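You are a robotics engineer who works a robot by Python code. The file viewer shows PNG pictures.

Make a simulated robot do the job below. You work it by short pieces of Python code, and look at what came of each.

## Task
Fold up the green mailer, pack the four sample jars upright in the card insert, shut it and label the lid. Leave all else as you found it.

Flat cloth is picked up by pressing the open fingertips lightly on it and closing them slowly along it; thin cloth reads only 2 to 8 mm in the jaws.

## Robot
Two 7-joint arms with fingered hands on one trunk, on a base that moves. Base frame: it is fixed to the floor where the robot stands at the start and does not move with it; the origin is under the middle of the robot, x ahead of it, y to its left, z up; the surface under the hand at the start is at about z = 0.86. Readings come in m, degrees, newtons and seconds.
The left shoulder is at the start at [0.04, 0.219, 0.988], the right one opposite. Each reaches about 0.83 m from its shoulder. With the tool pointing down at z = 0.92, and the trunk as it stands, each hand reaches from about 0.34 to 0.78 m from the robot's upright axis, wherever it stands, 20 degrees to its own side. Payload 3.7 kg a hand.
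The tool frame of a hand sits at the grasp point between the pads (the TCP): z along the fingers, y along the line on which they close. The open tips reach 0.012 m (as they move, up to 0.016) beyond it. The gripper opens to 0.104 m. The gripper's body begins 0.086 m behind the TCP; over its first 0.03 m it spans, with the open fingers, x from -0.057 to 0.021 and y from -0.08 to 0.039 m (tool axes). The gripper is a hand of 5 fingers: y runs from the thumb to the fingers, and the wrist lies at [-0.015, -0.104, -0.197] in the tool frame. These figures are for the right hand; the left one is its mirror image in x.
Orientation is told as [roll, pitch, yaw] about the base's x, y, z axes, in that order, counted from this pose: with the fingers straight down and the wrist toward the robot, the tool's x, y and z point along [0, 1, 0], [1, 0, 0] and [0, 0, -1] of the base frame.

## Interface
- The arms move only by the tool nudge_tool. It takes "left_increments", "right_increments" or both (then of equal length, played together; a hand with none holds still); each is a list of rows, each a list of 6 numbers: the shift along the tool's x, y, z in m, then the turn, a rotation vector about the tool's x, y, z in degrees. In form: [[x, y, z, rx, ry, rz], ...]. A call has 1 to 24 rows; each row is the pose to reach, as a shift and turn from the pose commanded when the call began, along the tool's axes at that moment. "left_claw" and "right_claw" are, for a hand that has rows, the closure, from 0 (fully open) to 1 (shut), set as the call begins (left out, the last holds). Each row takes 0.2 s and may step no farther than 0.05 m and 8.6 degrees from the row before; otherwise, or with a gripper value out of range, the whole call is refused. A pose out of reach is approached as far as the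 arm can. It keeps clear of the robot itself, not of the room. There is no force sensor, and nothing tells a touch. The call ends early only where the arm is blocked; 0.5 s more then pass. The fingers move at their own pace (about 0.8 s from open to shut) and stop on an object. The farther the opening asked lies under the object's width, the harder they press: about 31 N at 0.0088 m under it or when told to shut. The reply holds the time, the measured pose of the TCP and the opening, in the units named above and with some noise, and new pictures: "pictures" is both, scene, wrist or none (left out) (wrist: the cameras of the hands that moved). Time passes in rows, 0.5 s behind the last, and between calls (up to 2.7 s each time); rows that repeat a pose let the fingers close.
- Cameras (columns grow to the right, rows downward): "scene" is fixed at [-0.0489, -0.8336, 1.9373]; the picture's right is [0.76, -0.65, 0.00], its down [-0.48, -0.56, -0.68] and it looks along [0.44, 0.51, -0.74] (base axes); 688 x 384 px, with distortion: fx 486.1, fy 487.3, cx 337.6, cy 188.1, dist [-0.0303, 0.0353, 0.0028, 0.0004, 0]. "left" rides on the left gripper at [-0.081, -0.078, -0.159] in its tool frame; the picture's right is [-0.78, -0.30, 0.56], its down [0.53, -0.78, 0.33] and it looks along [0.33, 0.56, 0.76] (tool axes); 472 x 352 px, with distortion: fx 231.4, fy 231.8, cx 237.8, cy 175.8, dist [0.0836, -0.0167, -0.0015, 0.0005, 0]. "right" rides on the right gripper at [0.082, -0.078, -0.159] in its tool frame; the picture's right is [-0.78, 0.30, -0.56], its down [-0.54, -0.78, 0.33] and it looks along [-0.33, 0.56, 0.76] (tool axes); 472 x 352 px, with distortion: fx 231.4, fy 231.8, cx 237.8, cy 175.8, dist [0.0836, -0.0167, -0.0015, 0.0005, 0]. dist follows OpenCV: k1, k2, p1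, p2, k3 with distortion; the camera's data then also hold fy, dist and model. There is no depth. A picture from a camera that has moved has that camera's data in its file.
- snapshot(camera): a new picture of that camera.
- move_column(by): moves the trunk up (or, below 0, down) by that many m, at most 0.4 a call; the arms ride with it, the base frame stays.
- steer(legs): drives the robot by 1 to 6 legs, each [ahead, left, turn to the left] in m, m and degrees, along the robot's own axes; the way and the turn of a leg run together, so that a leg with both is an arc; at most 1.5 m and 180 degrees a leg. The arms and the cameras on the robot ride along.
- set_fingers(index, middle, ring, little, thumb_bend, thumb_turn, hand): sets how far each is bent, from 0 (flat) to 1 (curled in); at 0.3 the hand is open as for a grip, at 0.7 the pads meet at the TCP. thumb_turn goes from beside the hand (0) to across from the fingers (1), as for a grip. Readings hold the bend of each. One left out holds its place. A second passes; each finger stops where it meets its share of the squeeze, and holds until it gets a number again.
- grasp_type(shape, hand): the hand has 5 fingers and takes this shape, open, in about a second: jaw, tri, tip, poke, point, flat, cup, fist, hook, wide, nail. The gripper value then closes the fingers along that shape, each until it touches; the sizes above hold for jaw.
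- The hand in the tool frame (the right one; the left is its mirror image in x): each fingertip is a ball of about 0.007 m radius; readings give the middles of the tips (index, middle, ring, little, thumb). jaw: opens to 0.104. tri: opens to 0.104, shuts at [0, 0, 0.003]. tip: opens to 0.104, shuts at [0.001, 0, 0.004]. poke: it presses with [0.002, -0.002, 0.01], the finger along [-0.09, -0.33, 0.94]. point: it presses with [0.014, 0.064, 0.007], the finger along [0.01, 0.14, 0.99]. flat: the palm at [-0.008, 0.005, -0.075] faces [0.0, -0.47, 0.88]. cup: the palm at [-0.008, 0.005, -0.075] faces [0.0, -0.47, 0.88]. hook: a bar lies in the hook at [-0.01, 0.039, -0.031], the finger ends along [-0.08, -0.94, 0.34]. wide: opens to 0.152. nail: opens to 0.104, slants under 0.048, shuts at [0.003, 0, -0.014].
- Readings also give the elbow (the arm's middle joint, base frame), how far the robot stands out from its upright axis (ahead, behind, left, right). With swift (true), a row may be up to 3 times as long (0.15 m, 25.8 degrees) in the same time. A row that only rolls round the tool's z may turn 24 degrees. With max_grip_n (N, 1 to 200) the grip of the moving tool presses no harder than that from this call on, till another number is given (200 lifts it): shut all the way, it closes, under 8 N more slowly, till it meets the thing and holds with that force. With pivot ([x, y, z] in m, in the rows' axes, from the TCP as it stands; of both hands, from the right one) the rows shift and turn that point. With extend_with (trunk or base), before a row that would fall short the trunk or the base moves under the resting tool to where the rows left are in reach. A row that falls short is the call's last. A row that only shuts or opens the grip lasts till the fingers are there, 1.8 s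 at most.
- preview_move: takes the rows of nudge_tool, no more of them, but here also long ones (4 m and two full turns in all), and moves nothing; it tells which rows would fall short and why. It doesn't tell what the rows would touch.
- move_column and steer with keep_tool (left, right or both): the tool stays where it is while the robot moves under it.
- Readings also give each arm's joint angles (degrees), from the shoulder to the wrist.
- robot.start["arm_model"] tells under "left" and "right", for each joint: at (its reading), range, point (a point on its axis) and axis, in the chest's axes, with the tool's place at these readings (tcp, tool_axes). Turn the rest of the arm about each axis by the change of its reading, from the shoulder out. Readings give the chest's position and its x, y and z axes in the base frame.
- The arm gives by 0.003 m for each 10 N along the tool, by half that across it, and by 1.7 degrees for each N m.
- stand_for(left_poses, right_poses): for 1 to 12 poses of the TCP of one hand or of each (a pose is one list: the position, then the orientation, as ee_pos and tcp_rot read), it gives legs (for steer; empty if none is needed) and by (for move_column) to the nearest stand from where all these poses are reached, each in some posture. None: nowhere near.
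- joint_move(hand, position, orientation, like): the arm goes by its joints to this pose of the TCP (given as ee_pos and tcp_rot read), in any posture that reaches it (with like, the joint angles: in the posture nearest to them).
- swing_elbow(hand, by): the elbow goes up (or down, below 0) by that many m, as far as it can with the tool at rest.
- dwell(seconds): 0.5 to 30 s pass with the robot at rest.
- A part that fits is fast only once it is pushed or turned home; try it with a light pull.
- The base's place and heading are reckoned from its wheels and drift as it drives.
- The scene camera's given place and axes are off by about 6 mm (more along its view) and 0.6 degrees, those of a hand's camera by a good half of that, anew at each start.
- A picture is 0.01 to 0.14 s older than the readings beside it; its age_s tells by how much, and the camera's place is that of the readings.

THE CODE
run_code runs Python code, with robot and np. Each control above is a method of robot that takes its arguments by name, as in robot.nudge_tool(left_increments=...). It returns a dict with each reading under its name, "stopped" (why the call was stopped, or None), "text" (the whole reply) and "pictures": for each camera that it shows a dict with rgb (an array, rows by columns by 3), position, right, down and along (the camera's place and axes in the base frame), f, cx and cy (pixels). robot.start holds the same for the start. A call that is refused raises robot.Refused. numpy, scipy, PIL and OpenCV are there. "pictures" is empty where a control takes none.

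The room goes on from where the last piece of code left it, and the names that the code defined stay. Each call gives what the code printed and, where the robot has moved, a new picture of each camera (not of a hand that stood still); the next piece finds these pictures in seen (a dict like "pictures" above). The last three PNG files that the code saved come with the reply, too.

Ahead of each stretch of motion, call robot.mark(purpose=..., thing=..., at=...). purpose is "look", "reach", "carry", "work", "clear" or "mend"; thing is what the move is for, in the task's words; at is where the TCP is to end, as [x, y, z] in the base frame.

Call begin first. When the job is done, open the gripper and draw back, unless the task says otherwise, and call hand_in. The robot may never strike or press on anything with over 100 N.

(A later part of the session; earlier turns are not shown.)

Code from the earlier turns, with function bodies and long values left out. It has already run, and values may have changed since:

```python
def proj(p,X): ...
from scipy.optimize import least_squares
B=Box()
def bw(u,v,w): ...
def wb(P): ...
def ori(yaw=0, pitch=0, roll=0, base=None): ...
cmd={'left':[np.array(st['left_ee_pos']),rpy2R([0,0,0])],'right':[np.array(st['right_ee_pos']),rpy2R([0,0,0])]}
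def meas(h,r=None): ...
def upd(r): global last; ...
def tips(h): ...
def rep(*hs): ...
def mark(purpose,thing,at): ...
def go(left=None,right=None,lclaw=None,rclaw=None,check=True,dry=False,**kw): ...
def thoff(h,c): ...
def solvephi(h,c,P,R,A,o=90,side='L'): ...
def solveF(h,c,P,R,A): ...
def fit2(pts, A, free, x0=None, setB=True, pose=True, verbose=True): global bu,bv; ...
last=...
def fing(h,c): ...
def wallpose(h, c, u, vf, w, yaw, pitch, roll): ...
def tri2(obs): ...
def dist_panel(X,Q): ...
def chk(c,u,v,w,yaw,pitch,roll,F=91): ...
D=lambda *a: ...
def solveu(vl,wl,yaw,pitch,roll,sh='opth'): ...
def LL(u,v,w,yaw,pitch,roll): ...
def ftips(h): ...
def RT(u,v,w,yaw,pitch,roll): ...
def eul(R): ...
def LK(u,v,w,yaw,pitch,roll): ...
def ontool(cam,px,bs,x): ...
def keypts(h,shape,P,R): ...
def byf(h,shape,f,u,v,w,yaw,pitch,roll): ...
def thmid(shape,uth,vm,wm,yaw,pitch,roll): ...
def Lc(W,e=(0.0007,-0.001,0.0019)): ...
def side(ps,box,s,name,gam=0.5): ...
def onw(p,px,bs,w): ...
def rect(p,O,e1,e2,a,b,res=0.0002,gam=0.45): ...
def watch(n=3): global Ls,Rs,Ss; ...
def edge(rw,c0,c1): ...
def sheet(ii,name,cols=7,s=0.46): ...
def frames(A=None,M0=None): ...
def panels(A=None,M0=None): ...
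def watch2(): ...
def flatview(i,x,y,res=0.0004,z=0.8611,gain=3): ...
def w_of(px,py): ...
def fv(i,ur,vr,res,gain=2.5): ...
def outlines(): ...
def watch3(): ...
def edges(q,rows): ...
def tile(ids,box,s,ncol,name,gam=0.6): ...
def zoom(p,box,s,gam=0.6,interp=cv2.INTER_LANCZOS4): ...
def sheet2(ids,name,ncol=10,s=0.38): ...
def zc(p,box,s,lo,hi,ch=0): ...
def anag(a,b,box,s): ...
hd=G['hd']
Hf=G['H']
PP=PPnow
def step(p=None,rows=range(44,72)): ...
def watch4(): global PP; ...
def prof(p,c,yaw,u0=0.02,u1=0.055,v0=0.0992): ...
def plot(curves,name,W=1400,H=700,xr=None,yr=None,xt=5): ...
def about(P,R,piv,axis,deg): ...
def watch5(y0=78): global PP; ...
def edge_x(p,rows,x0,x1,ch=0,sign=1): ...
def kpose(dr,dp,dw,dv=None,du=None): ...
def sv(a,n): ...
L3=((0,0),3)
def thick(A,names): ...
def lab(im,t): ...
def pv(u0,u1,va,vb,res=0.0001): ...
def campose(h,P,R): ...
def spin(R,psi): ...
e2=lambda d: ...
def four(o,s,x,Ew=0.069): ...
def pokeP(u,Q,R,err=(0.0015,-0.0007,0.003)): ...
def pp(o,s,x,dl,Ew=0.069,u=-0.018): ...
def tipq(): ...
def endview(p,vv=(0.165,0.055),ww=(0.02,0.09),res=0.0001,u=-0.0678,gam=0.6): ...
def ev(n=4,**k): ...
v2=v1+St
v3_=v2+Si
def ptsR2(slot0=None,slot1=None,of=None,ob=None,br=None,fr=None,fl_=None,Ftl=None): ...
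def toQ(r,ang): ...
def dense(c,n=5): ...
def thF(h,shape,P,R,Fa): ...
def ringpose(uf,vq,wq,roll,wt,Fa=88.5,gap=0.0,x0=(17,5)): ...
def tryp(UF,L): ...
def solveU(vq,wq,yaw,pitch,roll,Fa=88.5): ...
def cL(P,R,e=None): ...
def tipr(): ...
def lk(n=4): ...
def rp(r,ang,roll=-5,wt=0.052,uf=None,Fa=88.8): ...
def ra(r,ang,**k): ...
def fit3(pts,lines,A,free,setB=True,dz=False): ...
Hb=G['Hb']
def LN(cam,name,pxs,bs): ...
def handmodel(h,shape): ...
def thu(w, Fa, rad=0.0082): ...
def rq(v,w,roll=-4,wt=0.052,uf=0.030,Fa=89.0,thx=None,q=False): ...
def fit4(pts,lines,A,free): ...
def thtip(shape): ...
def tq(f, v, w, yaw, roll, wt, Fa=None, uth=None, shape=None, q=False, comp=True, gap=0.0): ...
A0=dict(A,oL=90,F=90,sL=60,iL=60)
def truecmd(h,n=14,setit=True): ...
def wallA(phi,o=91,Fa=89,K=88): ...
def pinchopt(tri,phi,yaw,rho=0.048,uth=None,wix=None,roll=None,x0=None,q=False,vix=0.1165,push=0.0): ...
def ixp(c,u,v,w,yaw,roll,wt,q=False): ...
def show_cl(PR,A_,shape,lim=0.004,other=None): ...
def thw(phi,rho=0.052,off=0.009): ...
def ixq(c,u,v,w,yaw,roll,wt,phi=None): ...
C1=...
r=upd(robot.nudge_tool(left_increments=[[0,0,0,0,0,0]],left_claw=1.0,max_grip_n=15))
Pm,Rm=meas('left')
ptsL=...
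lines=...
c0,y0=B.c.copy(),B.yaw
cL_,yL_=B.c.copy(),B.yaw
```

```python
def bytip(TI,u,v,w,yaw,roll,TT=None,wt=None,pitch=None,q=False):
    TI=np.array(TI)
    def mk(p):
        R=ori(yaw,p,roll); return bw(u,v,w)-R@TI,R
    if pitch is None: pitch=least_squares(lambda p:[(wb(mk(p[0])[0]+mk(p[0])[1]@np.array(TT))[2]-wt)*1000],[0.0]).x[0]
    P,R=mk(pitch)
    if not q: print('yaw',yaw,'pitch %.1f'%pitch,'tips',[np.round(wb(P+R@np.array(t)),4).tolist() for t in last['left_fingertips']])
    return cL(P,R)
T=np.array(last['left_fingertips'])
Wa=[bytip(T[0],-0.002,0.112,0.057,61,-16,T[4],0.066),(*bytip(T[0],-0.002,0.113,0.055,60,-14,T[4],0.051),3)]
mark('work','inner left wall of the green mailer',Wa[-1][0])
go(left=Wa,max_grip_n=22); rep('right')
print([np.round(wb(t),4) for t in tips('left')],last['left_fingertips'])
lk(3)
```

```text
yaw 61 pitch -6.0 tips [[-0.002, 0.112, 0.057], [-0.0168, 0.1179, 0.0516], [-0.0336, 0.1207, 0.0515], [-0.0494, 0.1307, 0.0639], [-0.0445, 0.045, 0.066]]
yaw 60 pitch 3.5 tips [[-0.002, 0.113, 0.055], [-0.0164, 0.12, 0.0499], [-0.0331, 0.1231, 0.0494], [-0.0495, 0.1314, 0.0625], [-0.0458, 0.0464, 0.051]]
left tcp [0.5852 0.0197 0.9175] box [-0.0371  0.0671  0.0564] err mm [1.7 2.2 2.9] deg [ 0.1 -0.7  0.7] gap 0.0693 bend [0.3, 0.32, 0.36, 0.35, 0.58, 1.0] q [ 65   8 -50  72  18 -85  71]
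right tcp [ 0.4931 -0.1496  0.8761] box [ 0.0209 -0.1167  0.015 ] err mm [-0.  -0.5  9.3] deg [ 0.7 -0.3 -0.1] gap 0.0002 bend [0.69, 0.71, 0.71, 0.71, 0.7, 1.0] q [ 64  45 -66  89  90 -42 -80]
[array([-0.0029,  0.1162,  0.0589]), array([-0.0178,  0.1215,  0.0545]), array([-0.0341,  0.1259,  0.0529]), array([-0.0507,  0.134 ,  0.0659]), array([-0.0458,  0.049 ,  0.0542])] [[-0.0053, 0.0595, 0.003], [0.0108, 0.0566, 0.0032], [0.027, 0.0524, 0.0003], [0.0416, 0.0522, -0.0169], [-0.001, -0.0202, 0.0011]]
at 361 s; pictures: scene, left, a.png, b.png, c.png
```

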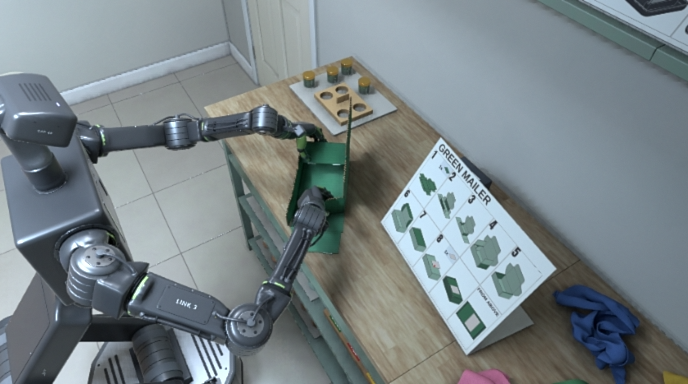

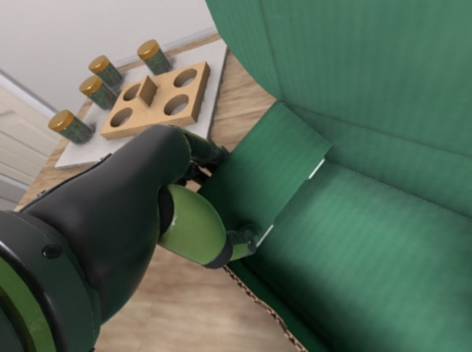

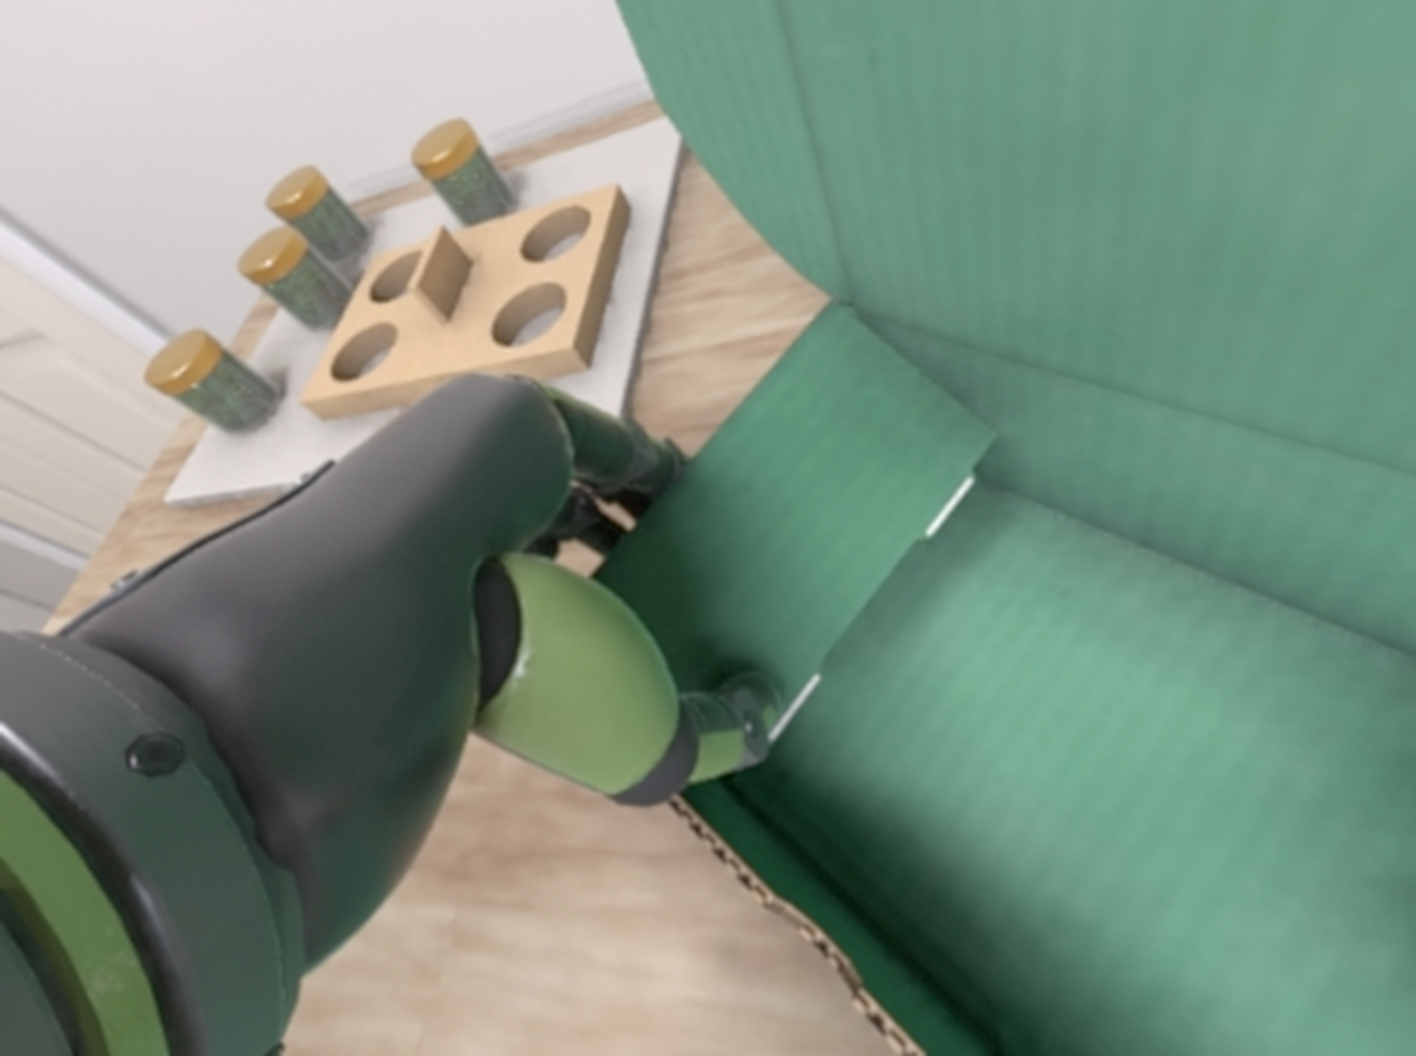

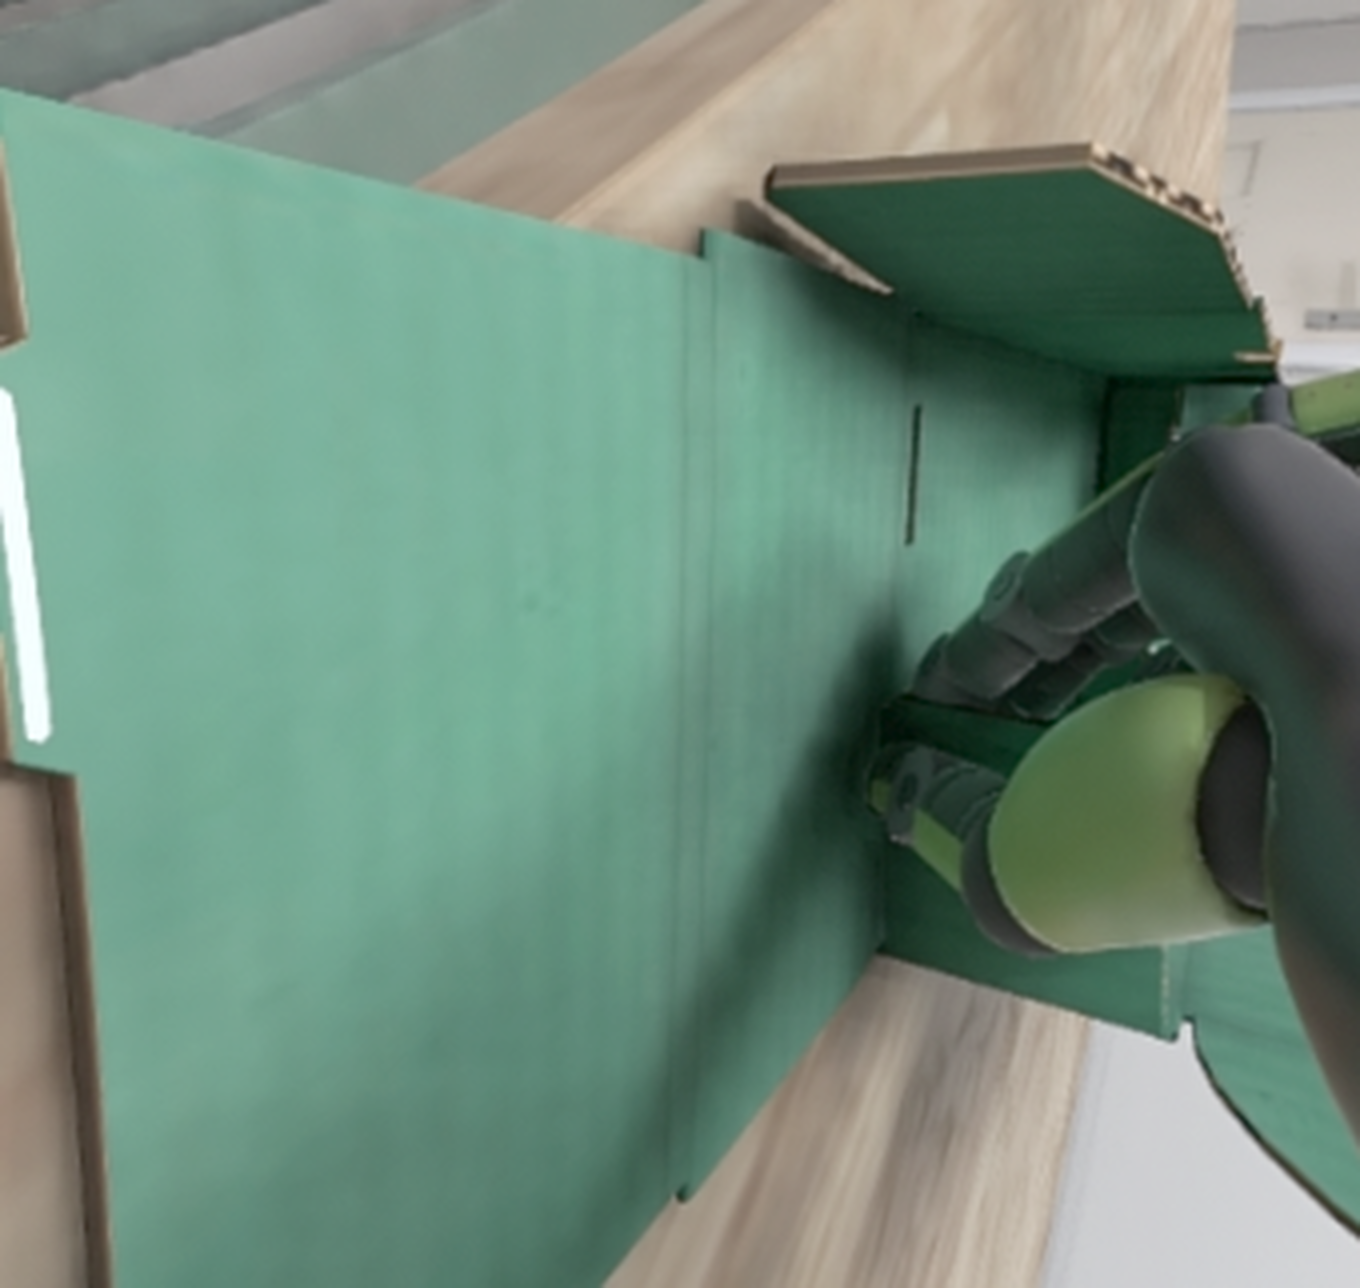

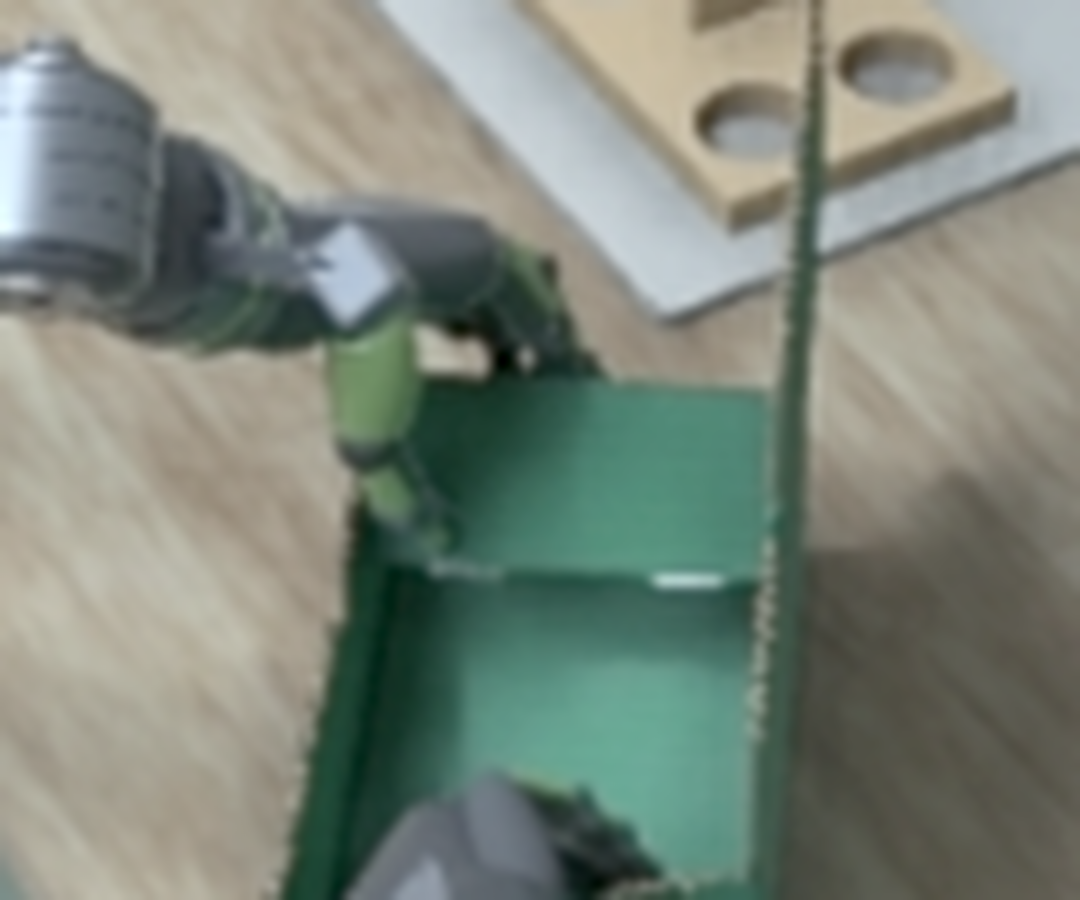

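```python
T=np.array(last['left_fingertips'])
Wa=[(*bytip(T[0],-0.001,0.1135,0.053,59,-13,T[4],0.043),4)]
mark('work','inner left wall of the green mailer',Wa[-1][0])
go(left=Wa,lclaw=1.0,max_grip_n=25); rep('right')
print([np.round(wb(t),4) for t in tips('left')],last['left_fingertips'])
lk(3)
```

```text
yaw 59 pitch 7.8 tips [[-0.001, 0.1135, 0.053], [-0.0156, 0.1195, 0.0488], [-0.0318, 0.1245, 0.0474], [-0.0484, 0.1321, 0.0608], [-0.0457, 0.0481, 0.043]]
left tcp [0.5858 0.0217 0.9138] box [-0.0381  0.0689  0.0527] err mm [0.4 2.7 5.6] deg [ 0.4 -0.8  0.5] gap 0.0694 bend [0.29, 0.32, 0.36, 0.35, 0.58, 1.0] q [ 64   9 -52  74  14 -84  72]
right tcp [ 0.4931 -0.1496  0.8761] box [ 0.0209 -0.1167  0.015 ] err mm [-0.  -0.5  9.3] deg [ 0.7 -0.3 -0.1] gap 0.0002 bend [0.69, 0.71, 0.71, 0.71, 0.7, 1.0] q [ 64  45 -66  89  90 -42 -80]
[array([-0.0038,  0.1177,  0.0604]), array([-0.0178,  0.1229,  0.0556]), array([-0.034 ,  0.1277,  0.054 ]), array([-0.0508,  0.1351,  0.0672]), array([-0.0471,  0.0512,  0.0489])] [[-0.0045, 0.0599, 0.0024], [0.0108, 0.0566, 0.0032], [0.027, 0.0524, 0.0003], [0.0416, 0.0522, -0.0169], [-0.001, -0.0202, 0.0011]]
at 362 s; pictures: scene, left, a.png, b.png, c.png
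```

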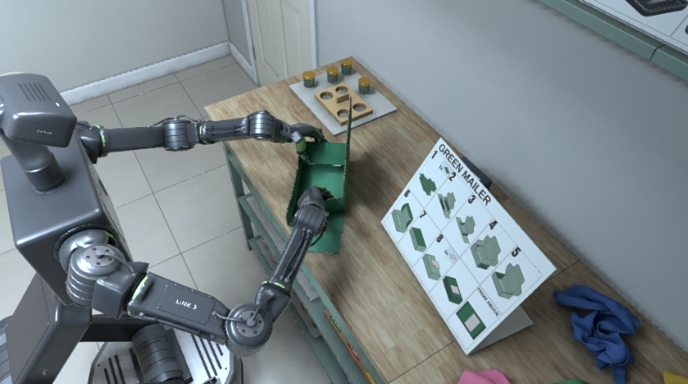

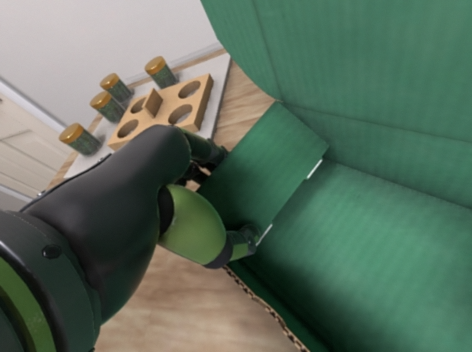

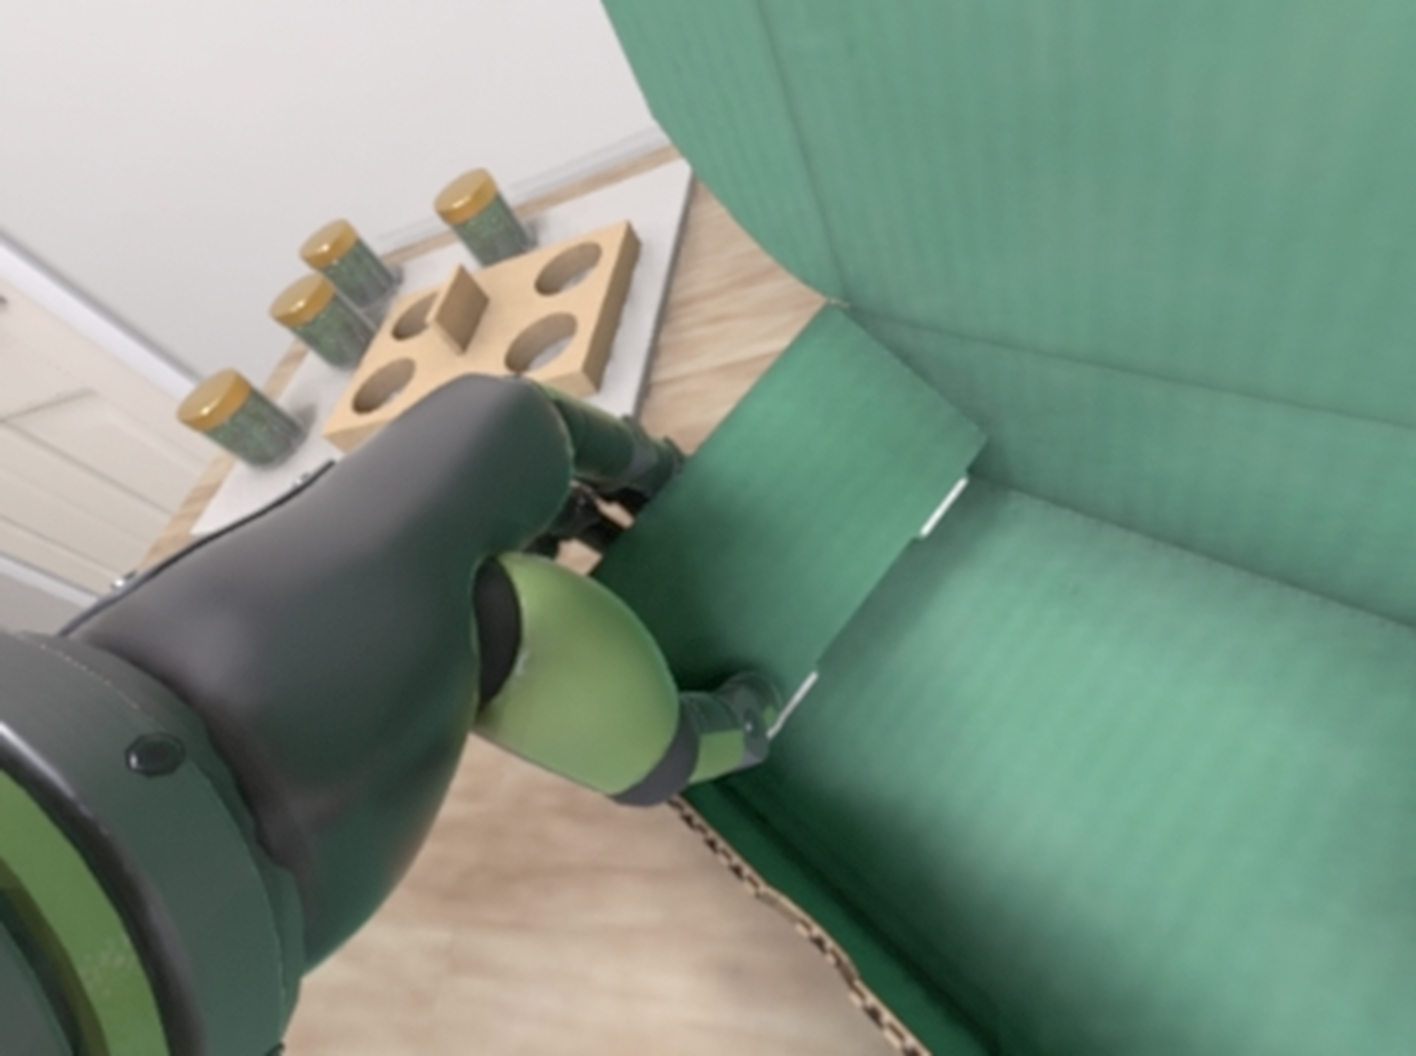

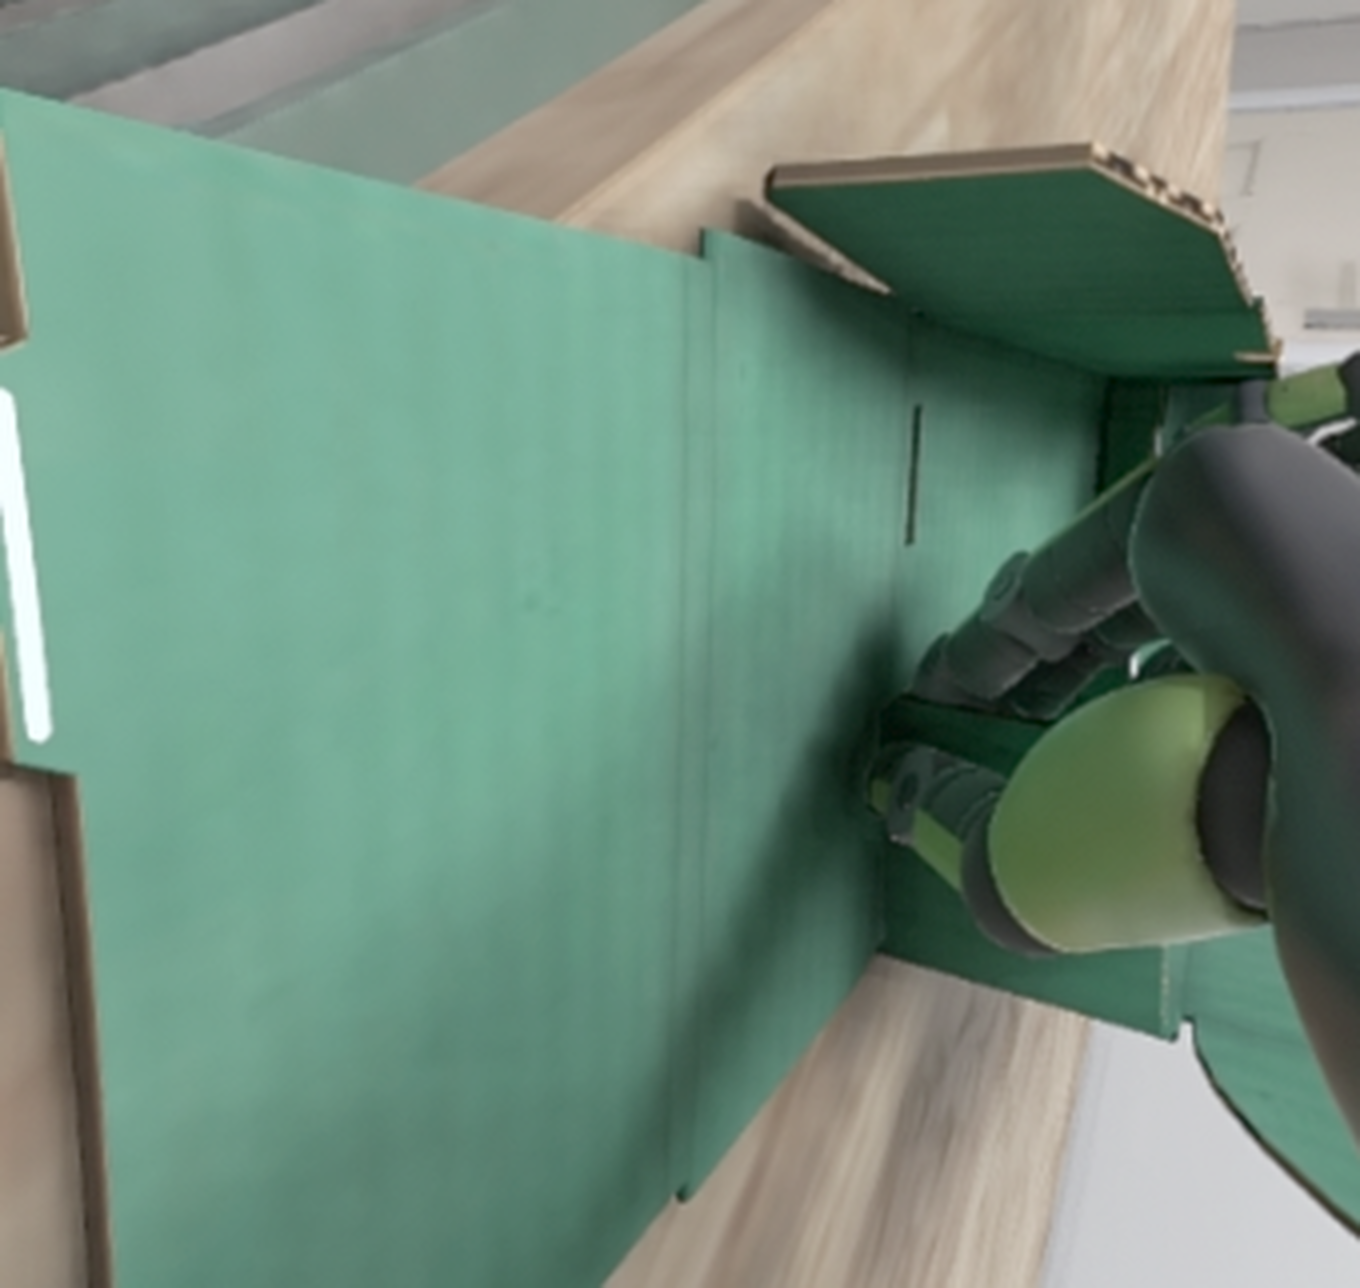

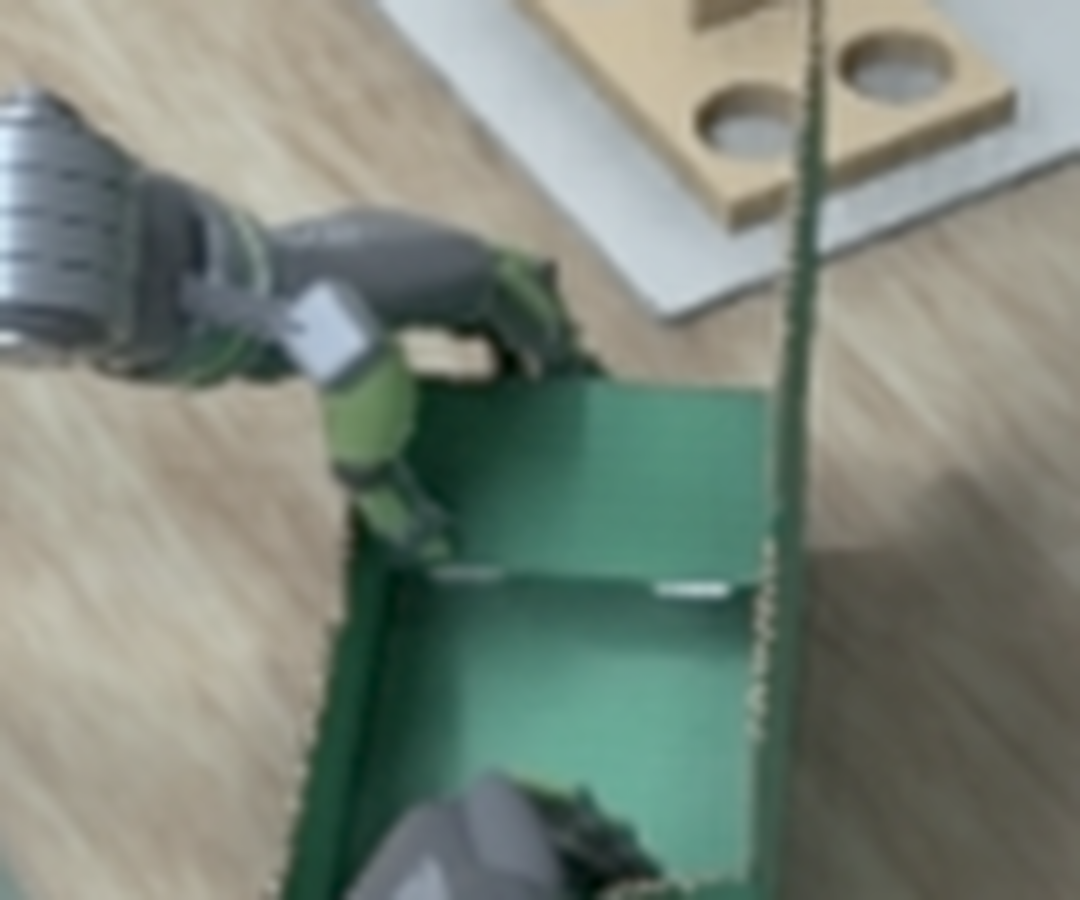

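```python
mark('work','inner left wall of the green mailer',cmd['left'][0])
r=upd(robot.set_fingers(thumb_bend=0.72,thumb_turn=1.0,hand='left')); print(r['clock']); rep('left')
print([np.round(wb(t),4) for t in tips('left')],last['left_fingertips'])
lk(2)
```

```text
363.0
left tcp [0.5858 0.0216 0.9137] box [-0.0381  0.0689  0.0526] err mm [0.4 2.6 5.5] deg [ 0.4 -0.8  0.5] gap 0.0439 bend [0.29, 0.32, 0.36, 0.35, 0.73, 0.98] q [ 64   9 -52  74  14 -84  72]
[array([-0.0037,  0.1176,  0.0603]), array([-0.0177,  0.1228,  0.0555]), array([-0.0339,  0.1277,  0.0539]), array([-0.0507,  0.135 ,  0.0671]), array([-0.0318,  0.0655,  0.0565])] [[-0.0045, 0.0599, 0.0024], [0.0108, 0.0566, 0.0032], [0.027, 0.0524, 0.0003], [0.0416, 0.0522, -0.0169], [-0.0078, 0.0008, -0.0021]]
at 364 s; pictures: scene, left, a.png, b.png, c.png
```

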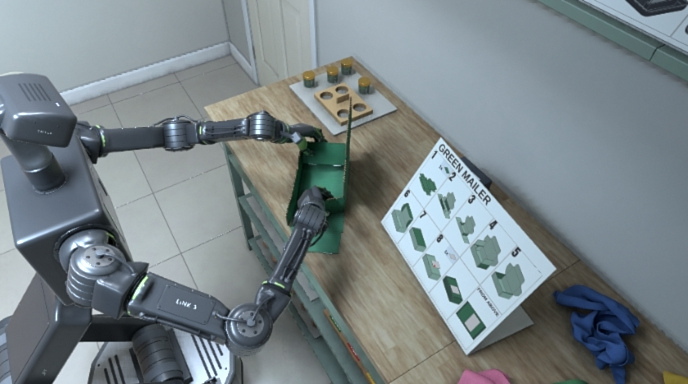

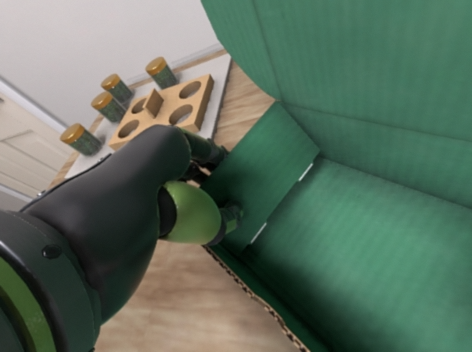

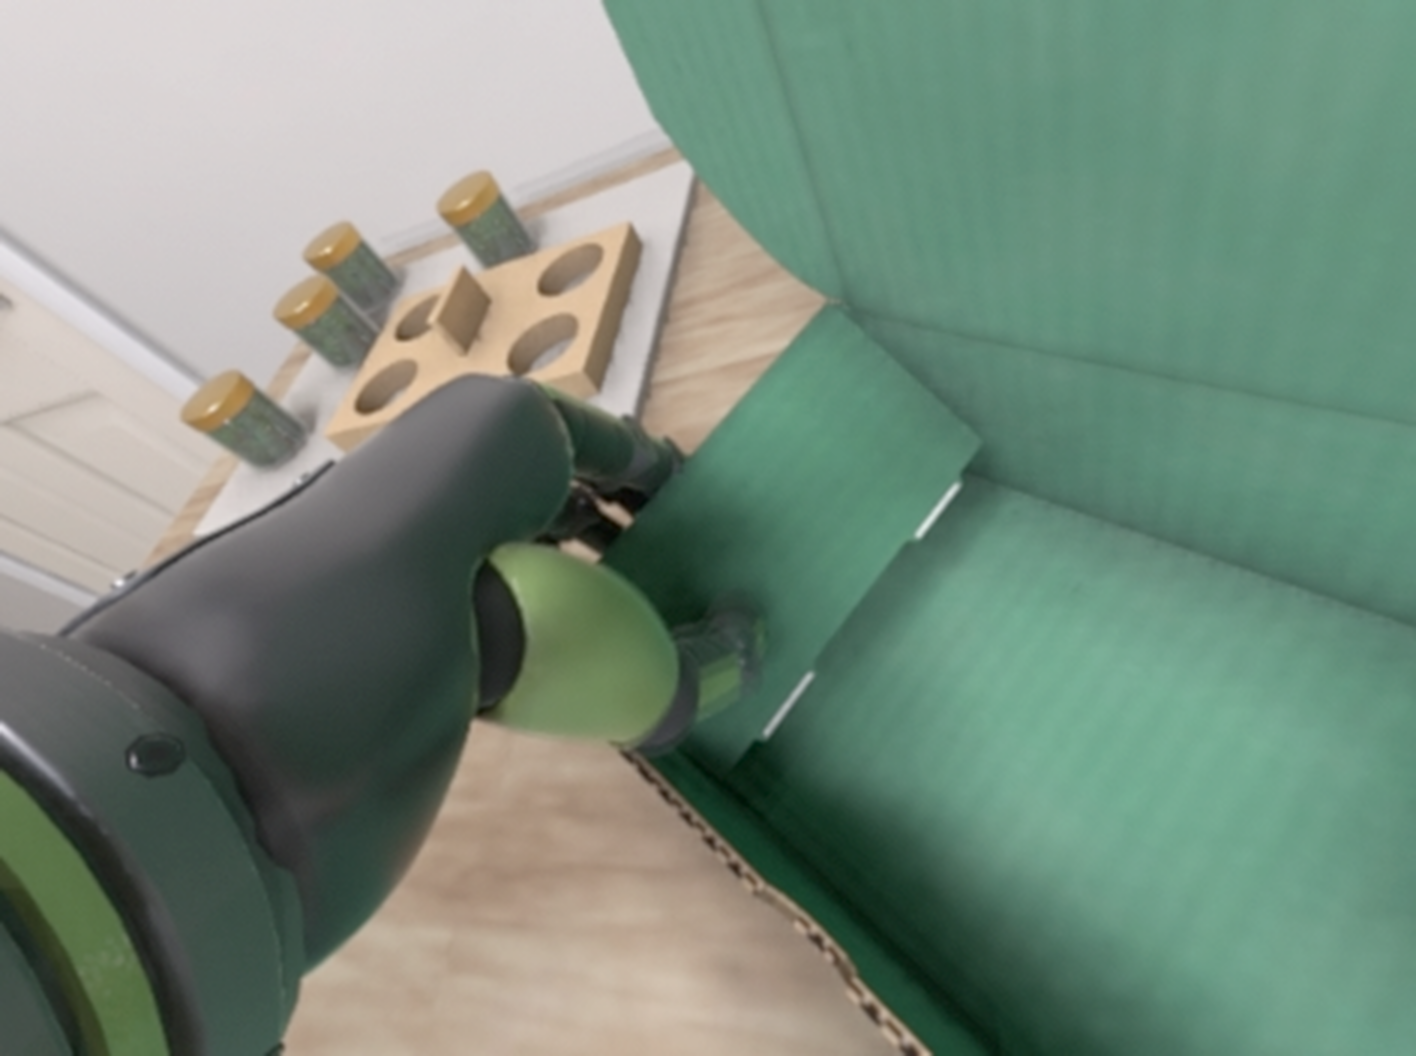

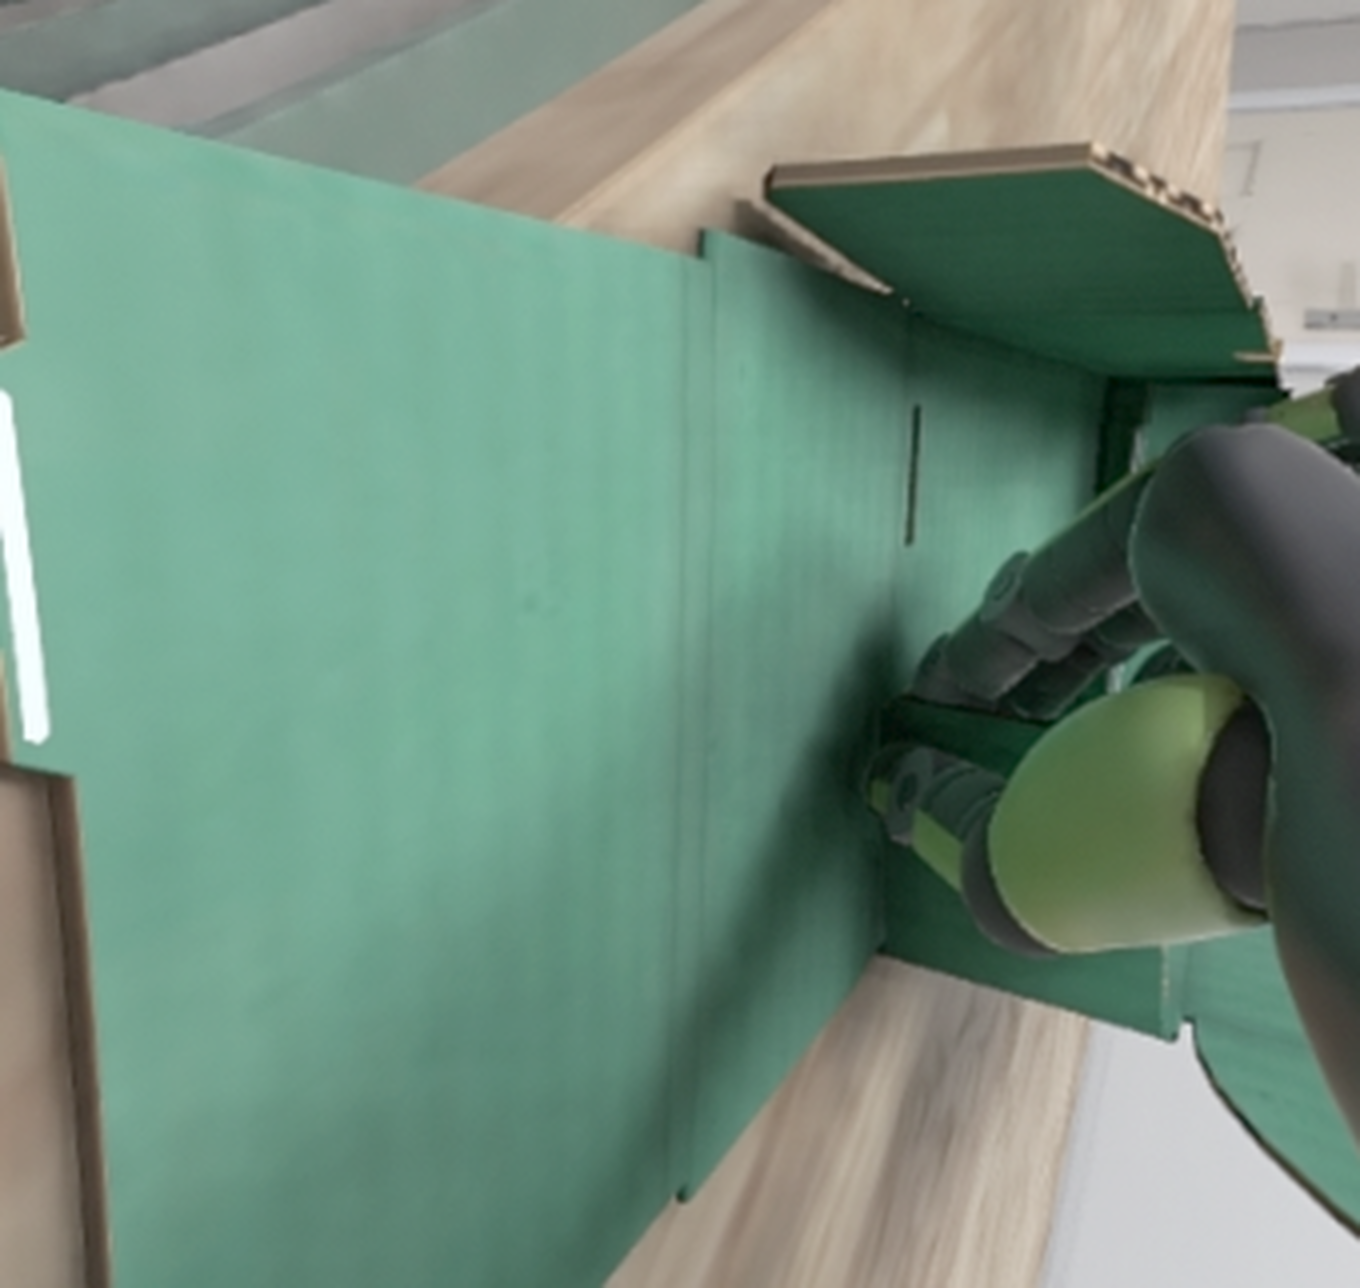

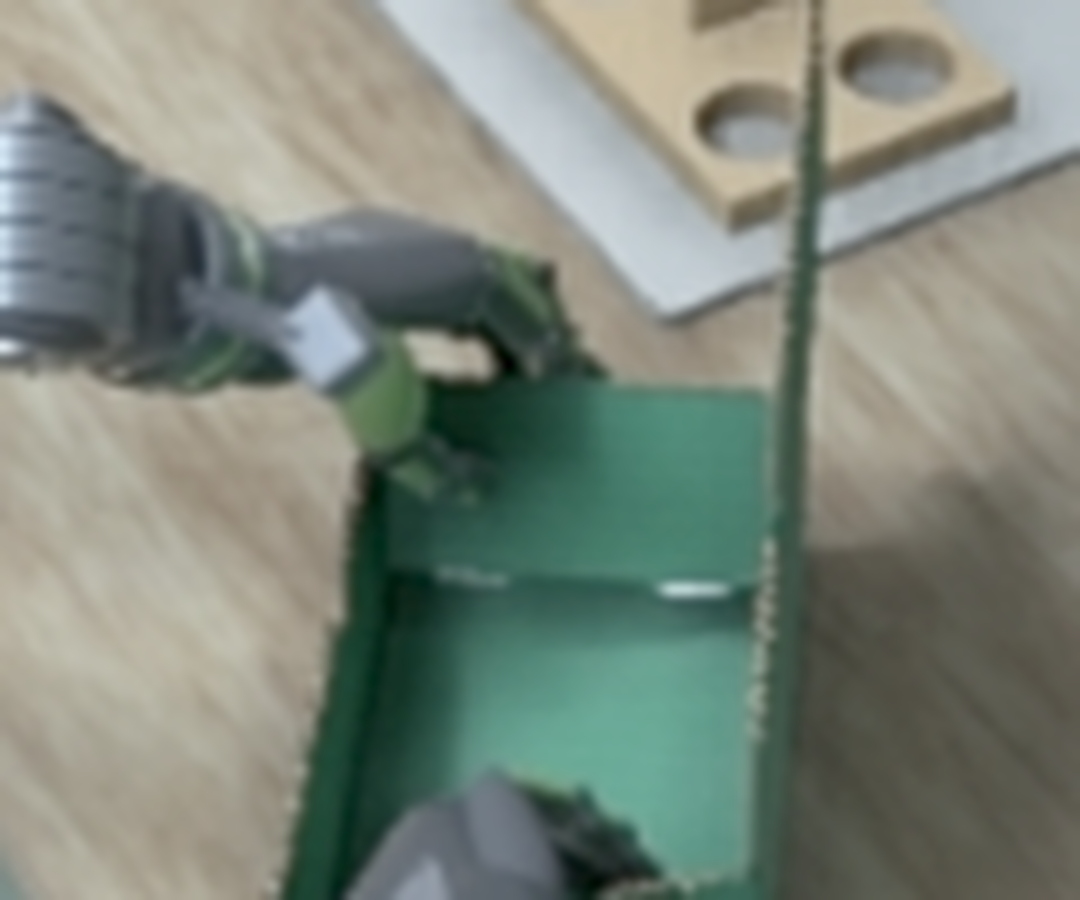

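```python
r=upd(robot.set_fingers(index=0.66,middle=0.68,hand='left')); print(r['clock']); rep()
print([np.round(wb(t),4) for t in tips('left')],last['left_fingertips'])
lk(2)
```

```text
365.0
left tcp [0.5849 0.0211 0.9106] box [-0.0383  0.0679  0.0495] err mm [0.2 1.6 2.4] deg [ 0.2 -0.5  0.3] gap 0.0478 bend [0.3, 0.38, 0.36, 0.35, 0.72, 1.0] q [ 64   9 -52  74  15 -84  71]
right tcp [ 0.4932 -0.1496  0.8761] box [ 0.021  -0.1166  0.015 ] err mm [ 0.  -0.4  9.3] deg [ 0.8 -0.2 -0.1] gap 0.0002 bend [0.69, 0.71, 0.71, 0.71, 0.7, 1.0] q [ 64  45 -66  89  90 -42 -80]
[array([-0.0025,  0.1167,  0.0583]), array([-0.024 ,  0.115 ,  0.0477]), array([-0.036 ,  0.1271,  0.0506]), array([-0.0507,  0.1341,  0.0638]), array([-0.0366,  0.0651,  0.0514])] [[-0.0058, 0.0609, 0.0014], [0.0134, 0.0471, 0.0058], [0.0289, 0.0518, -0.0002], [0.0416, 0.0522, -0.0169], [-0.0033, -0.0012, -0.0014]]
at 366 s; pictures: scene, left, a.png, b.png, c.png
```

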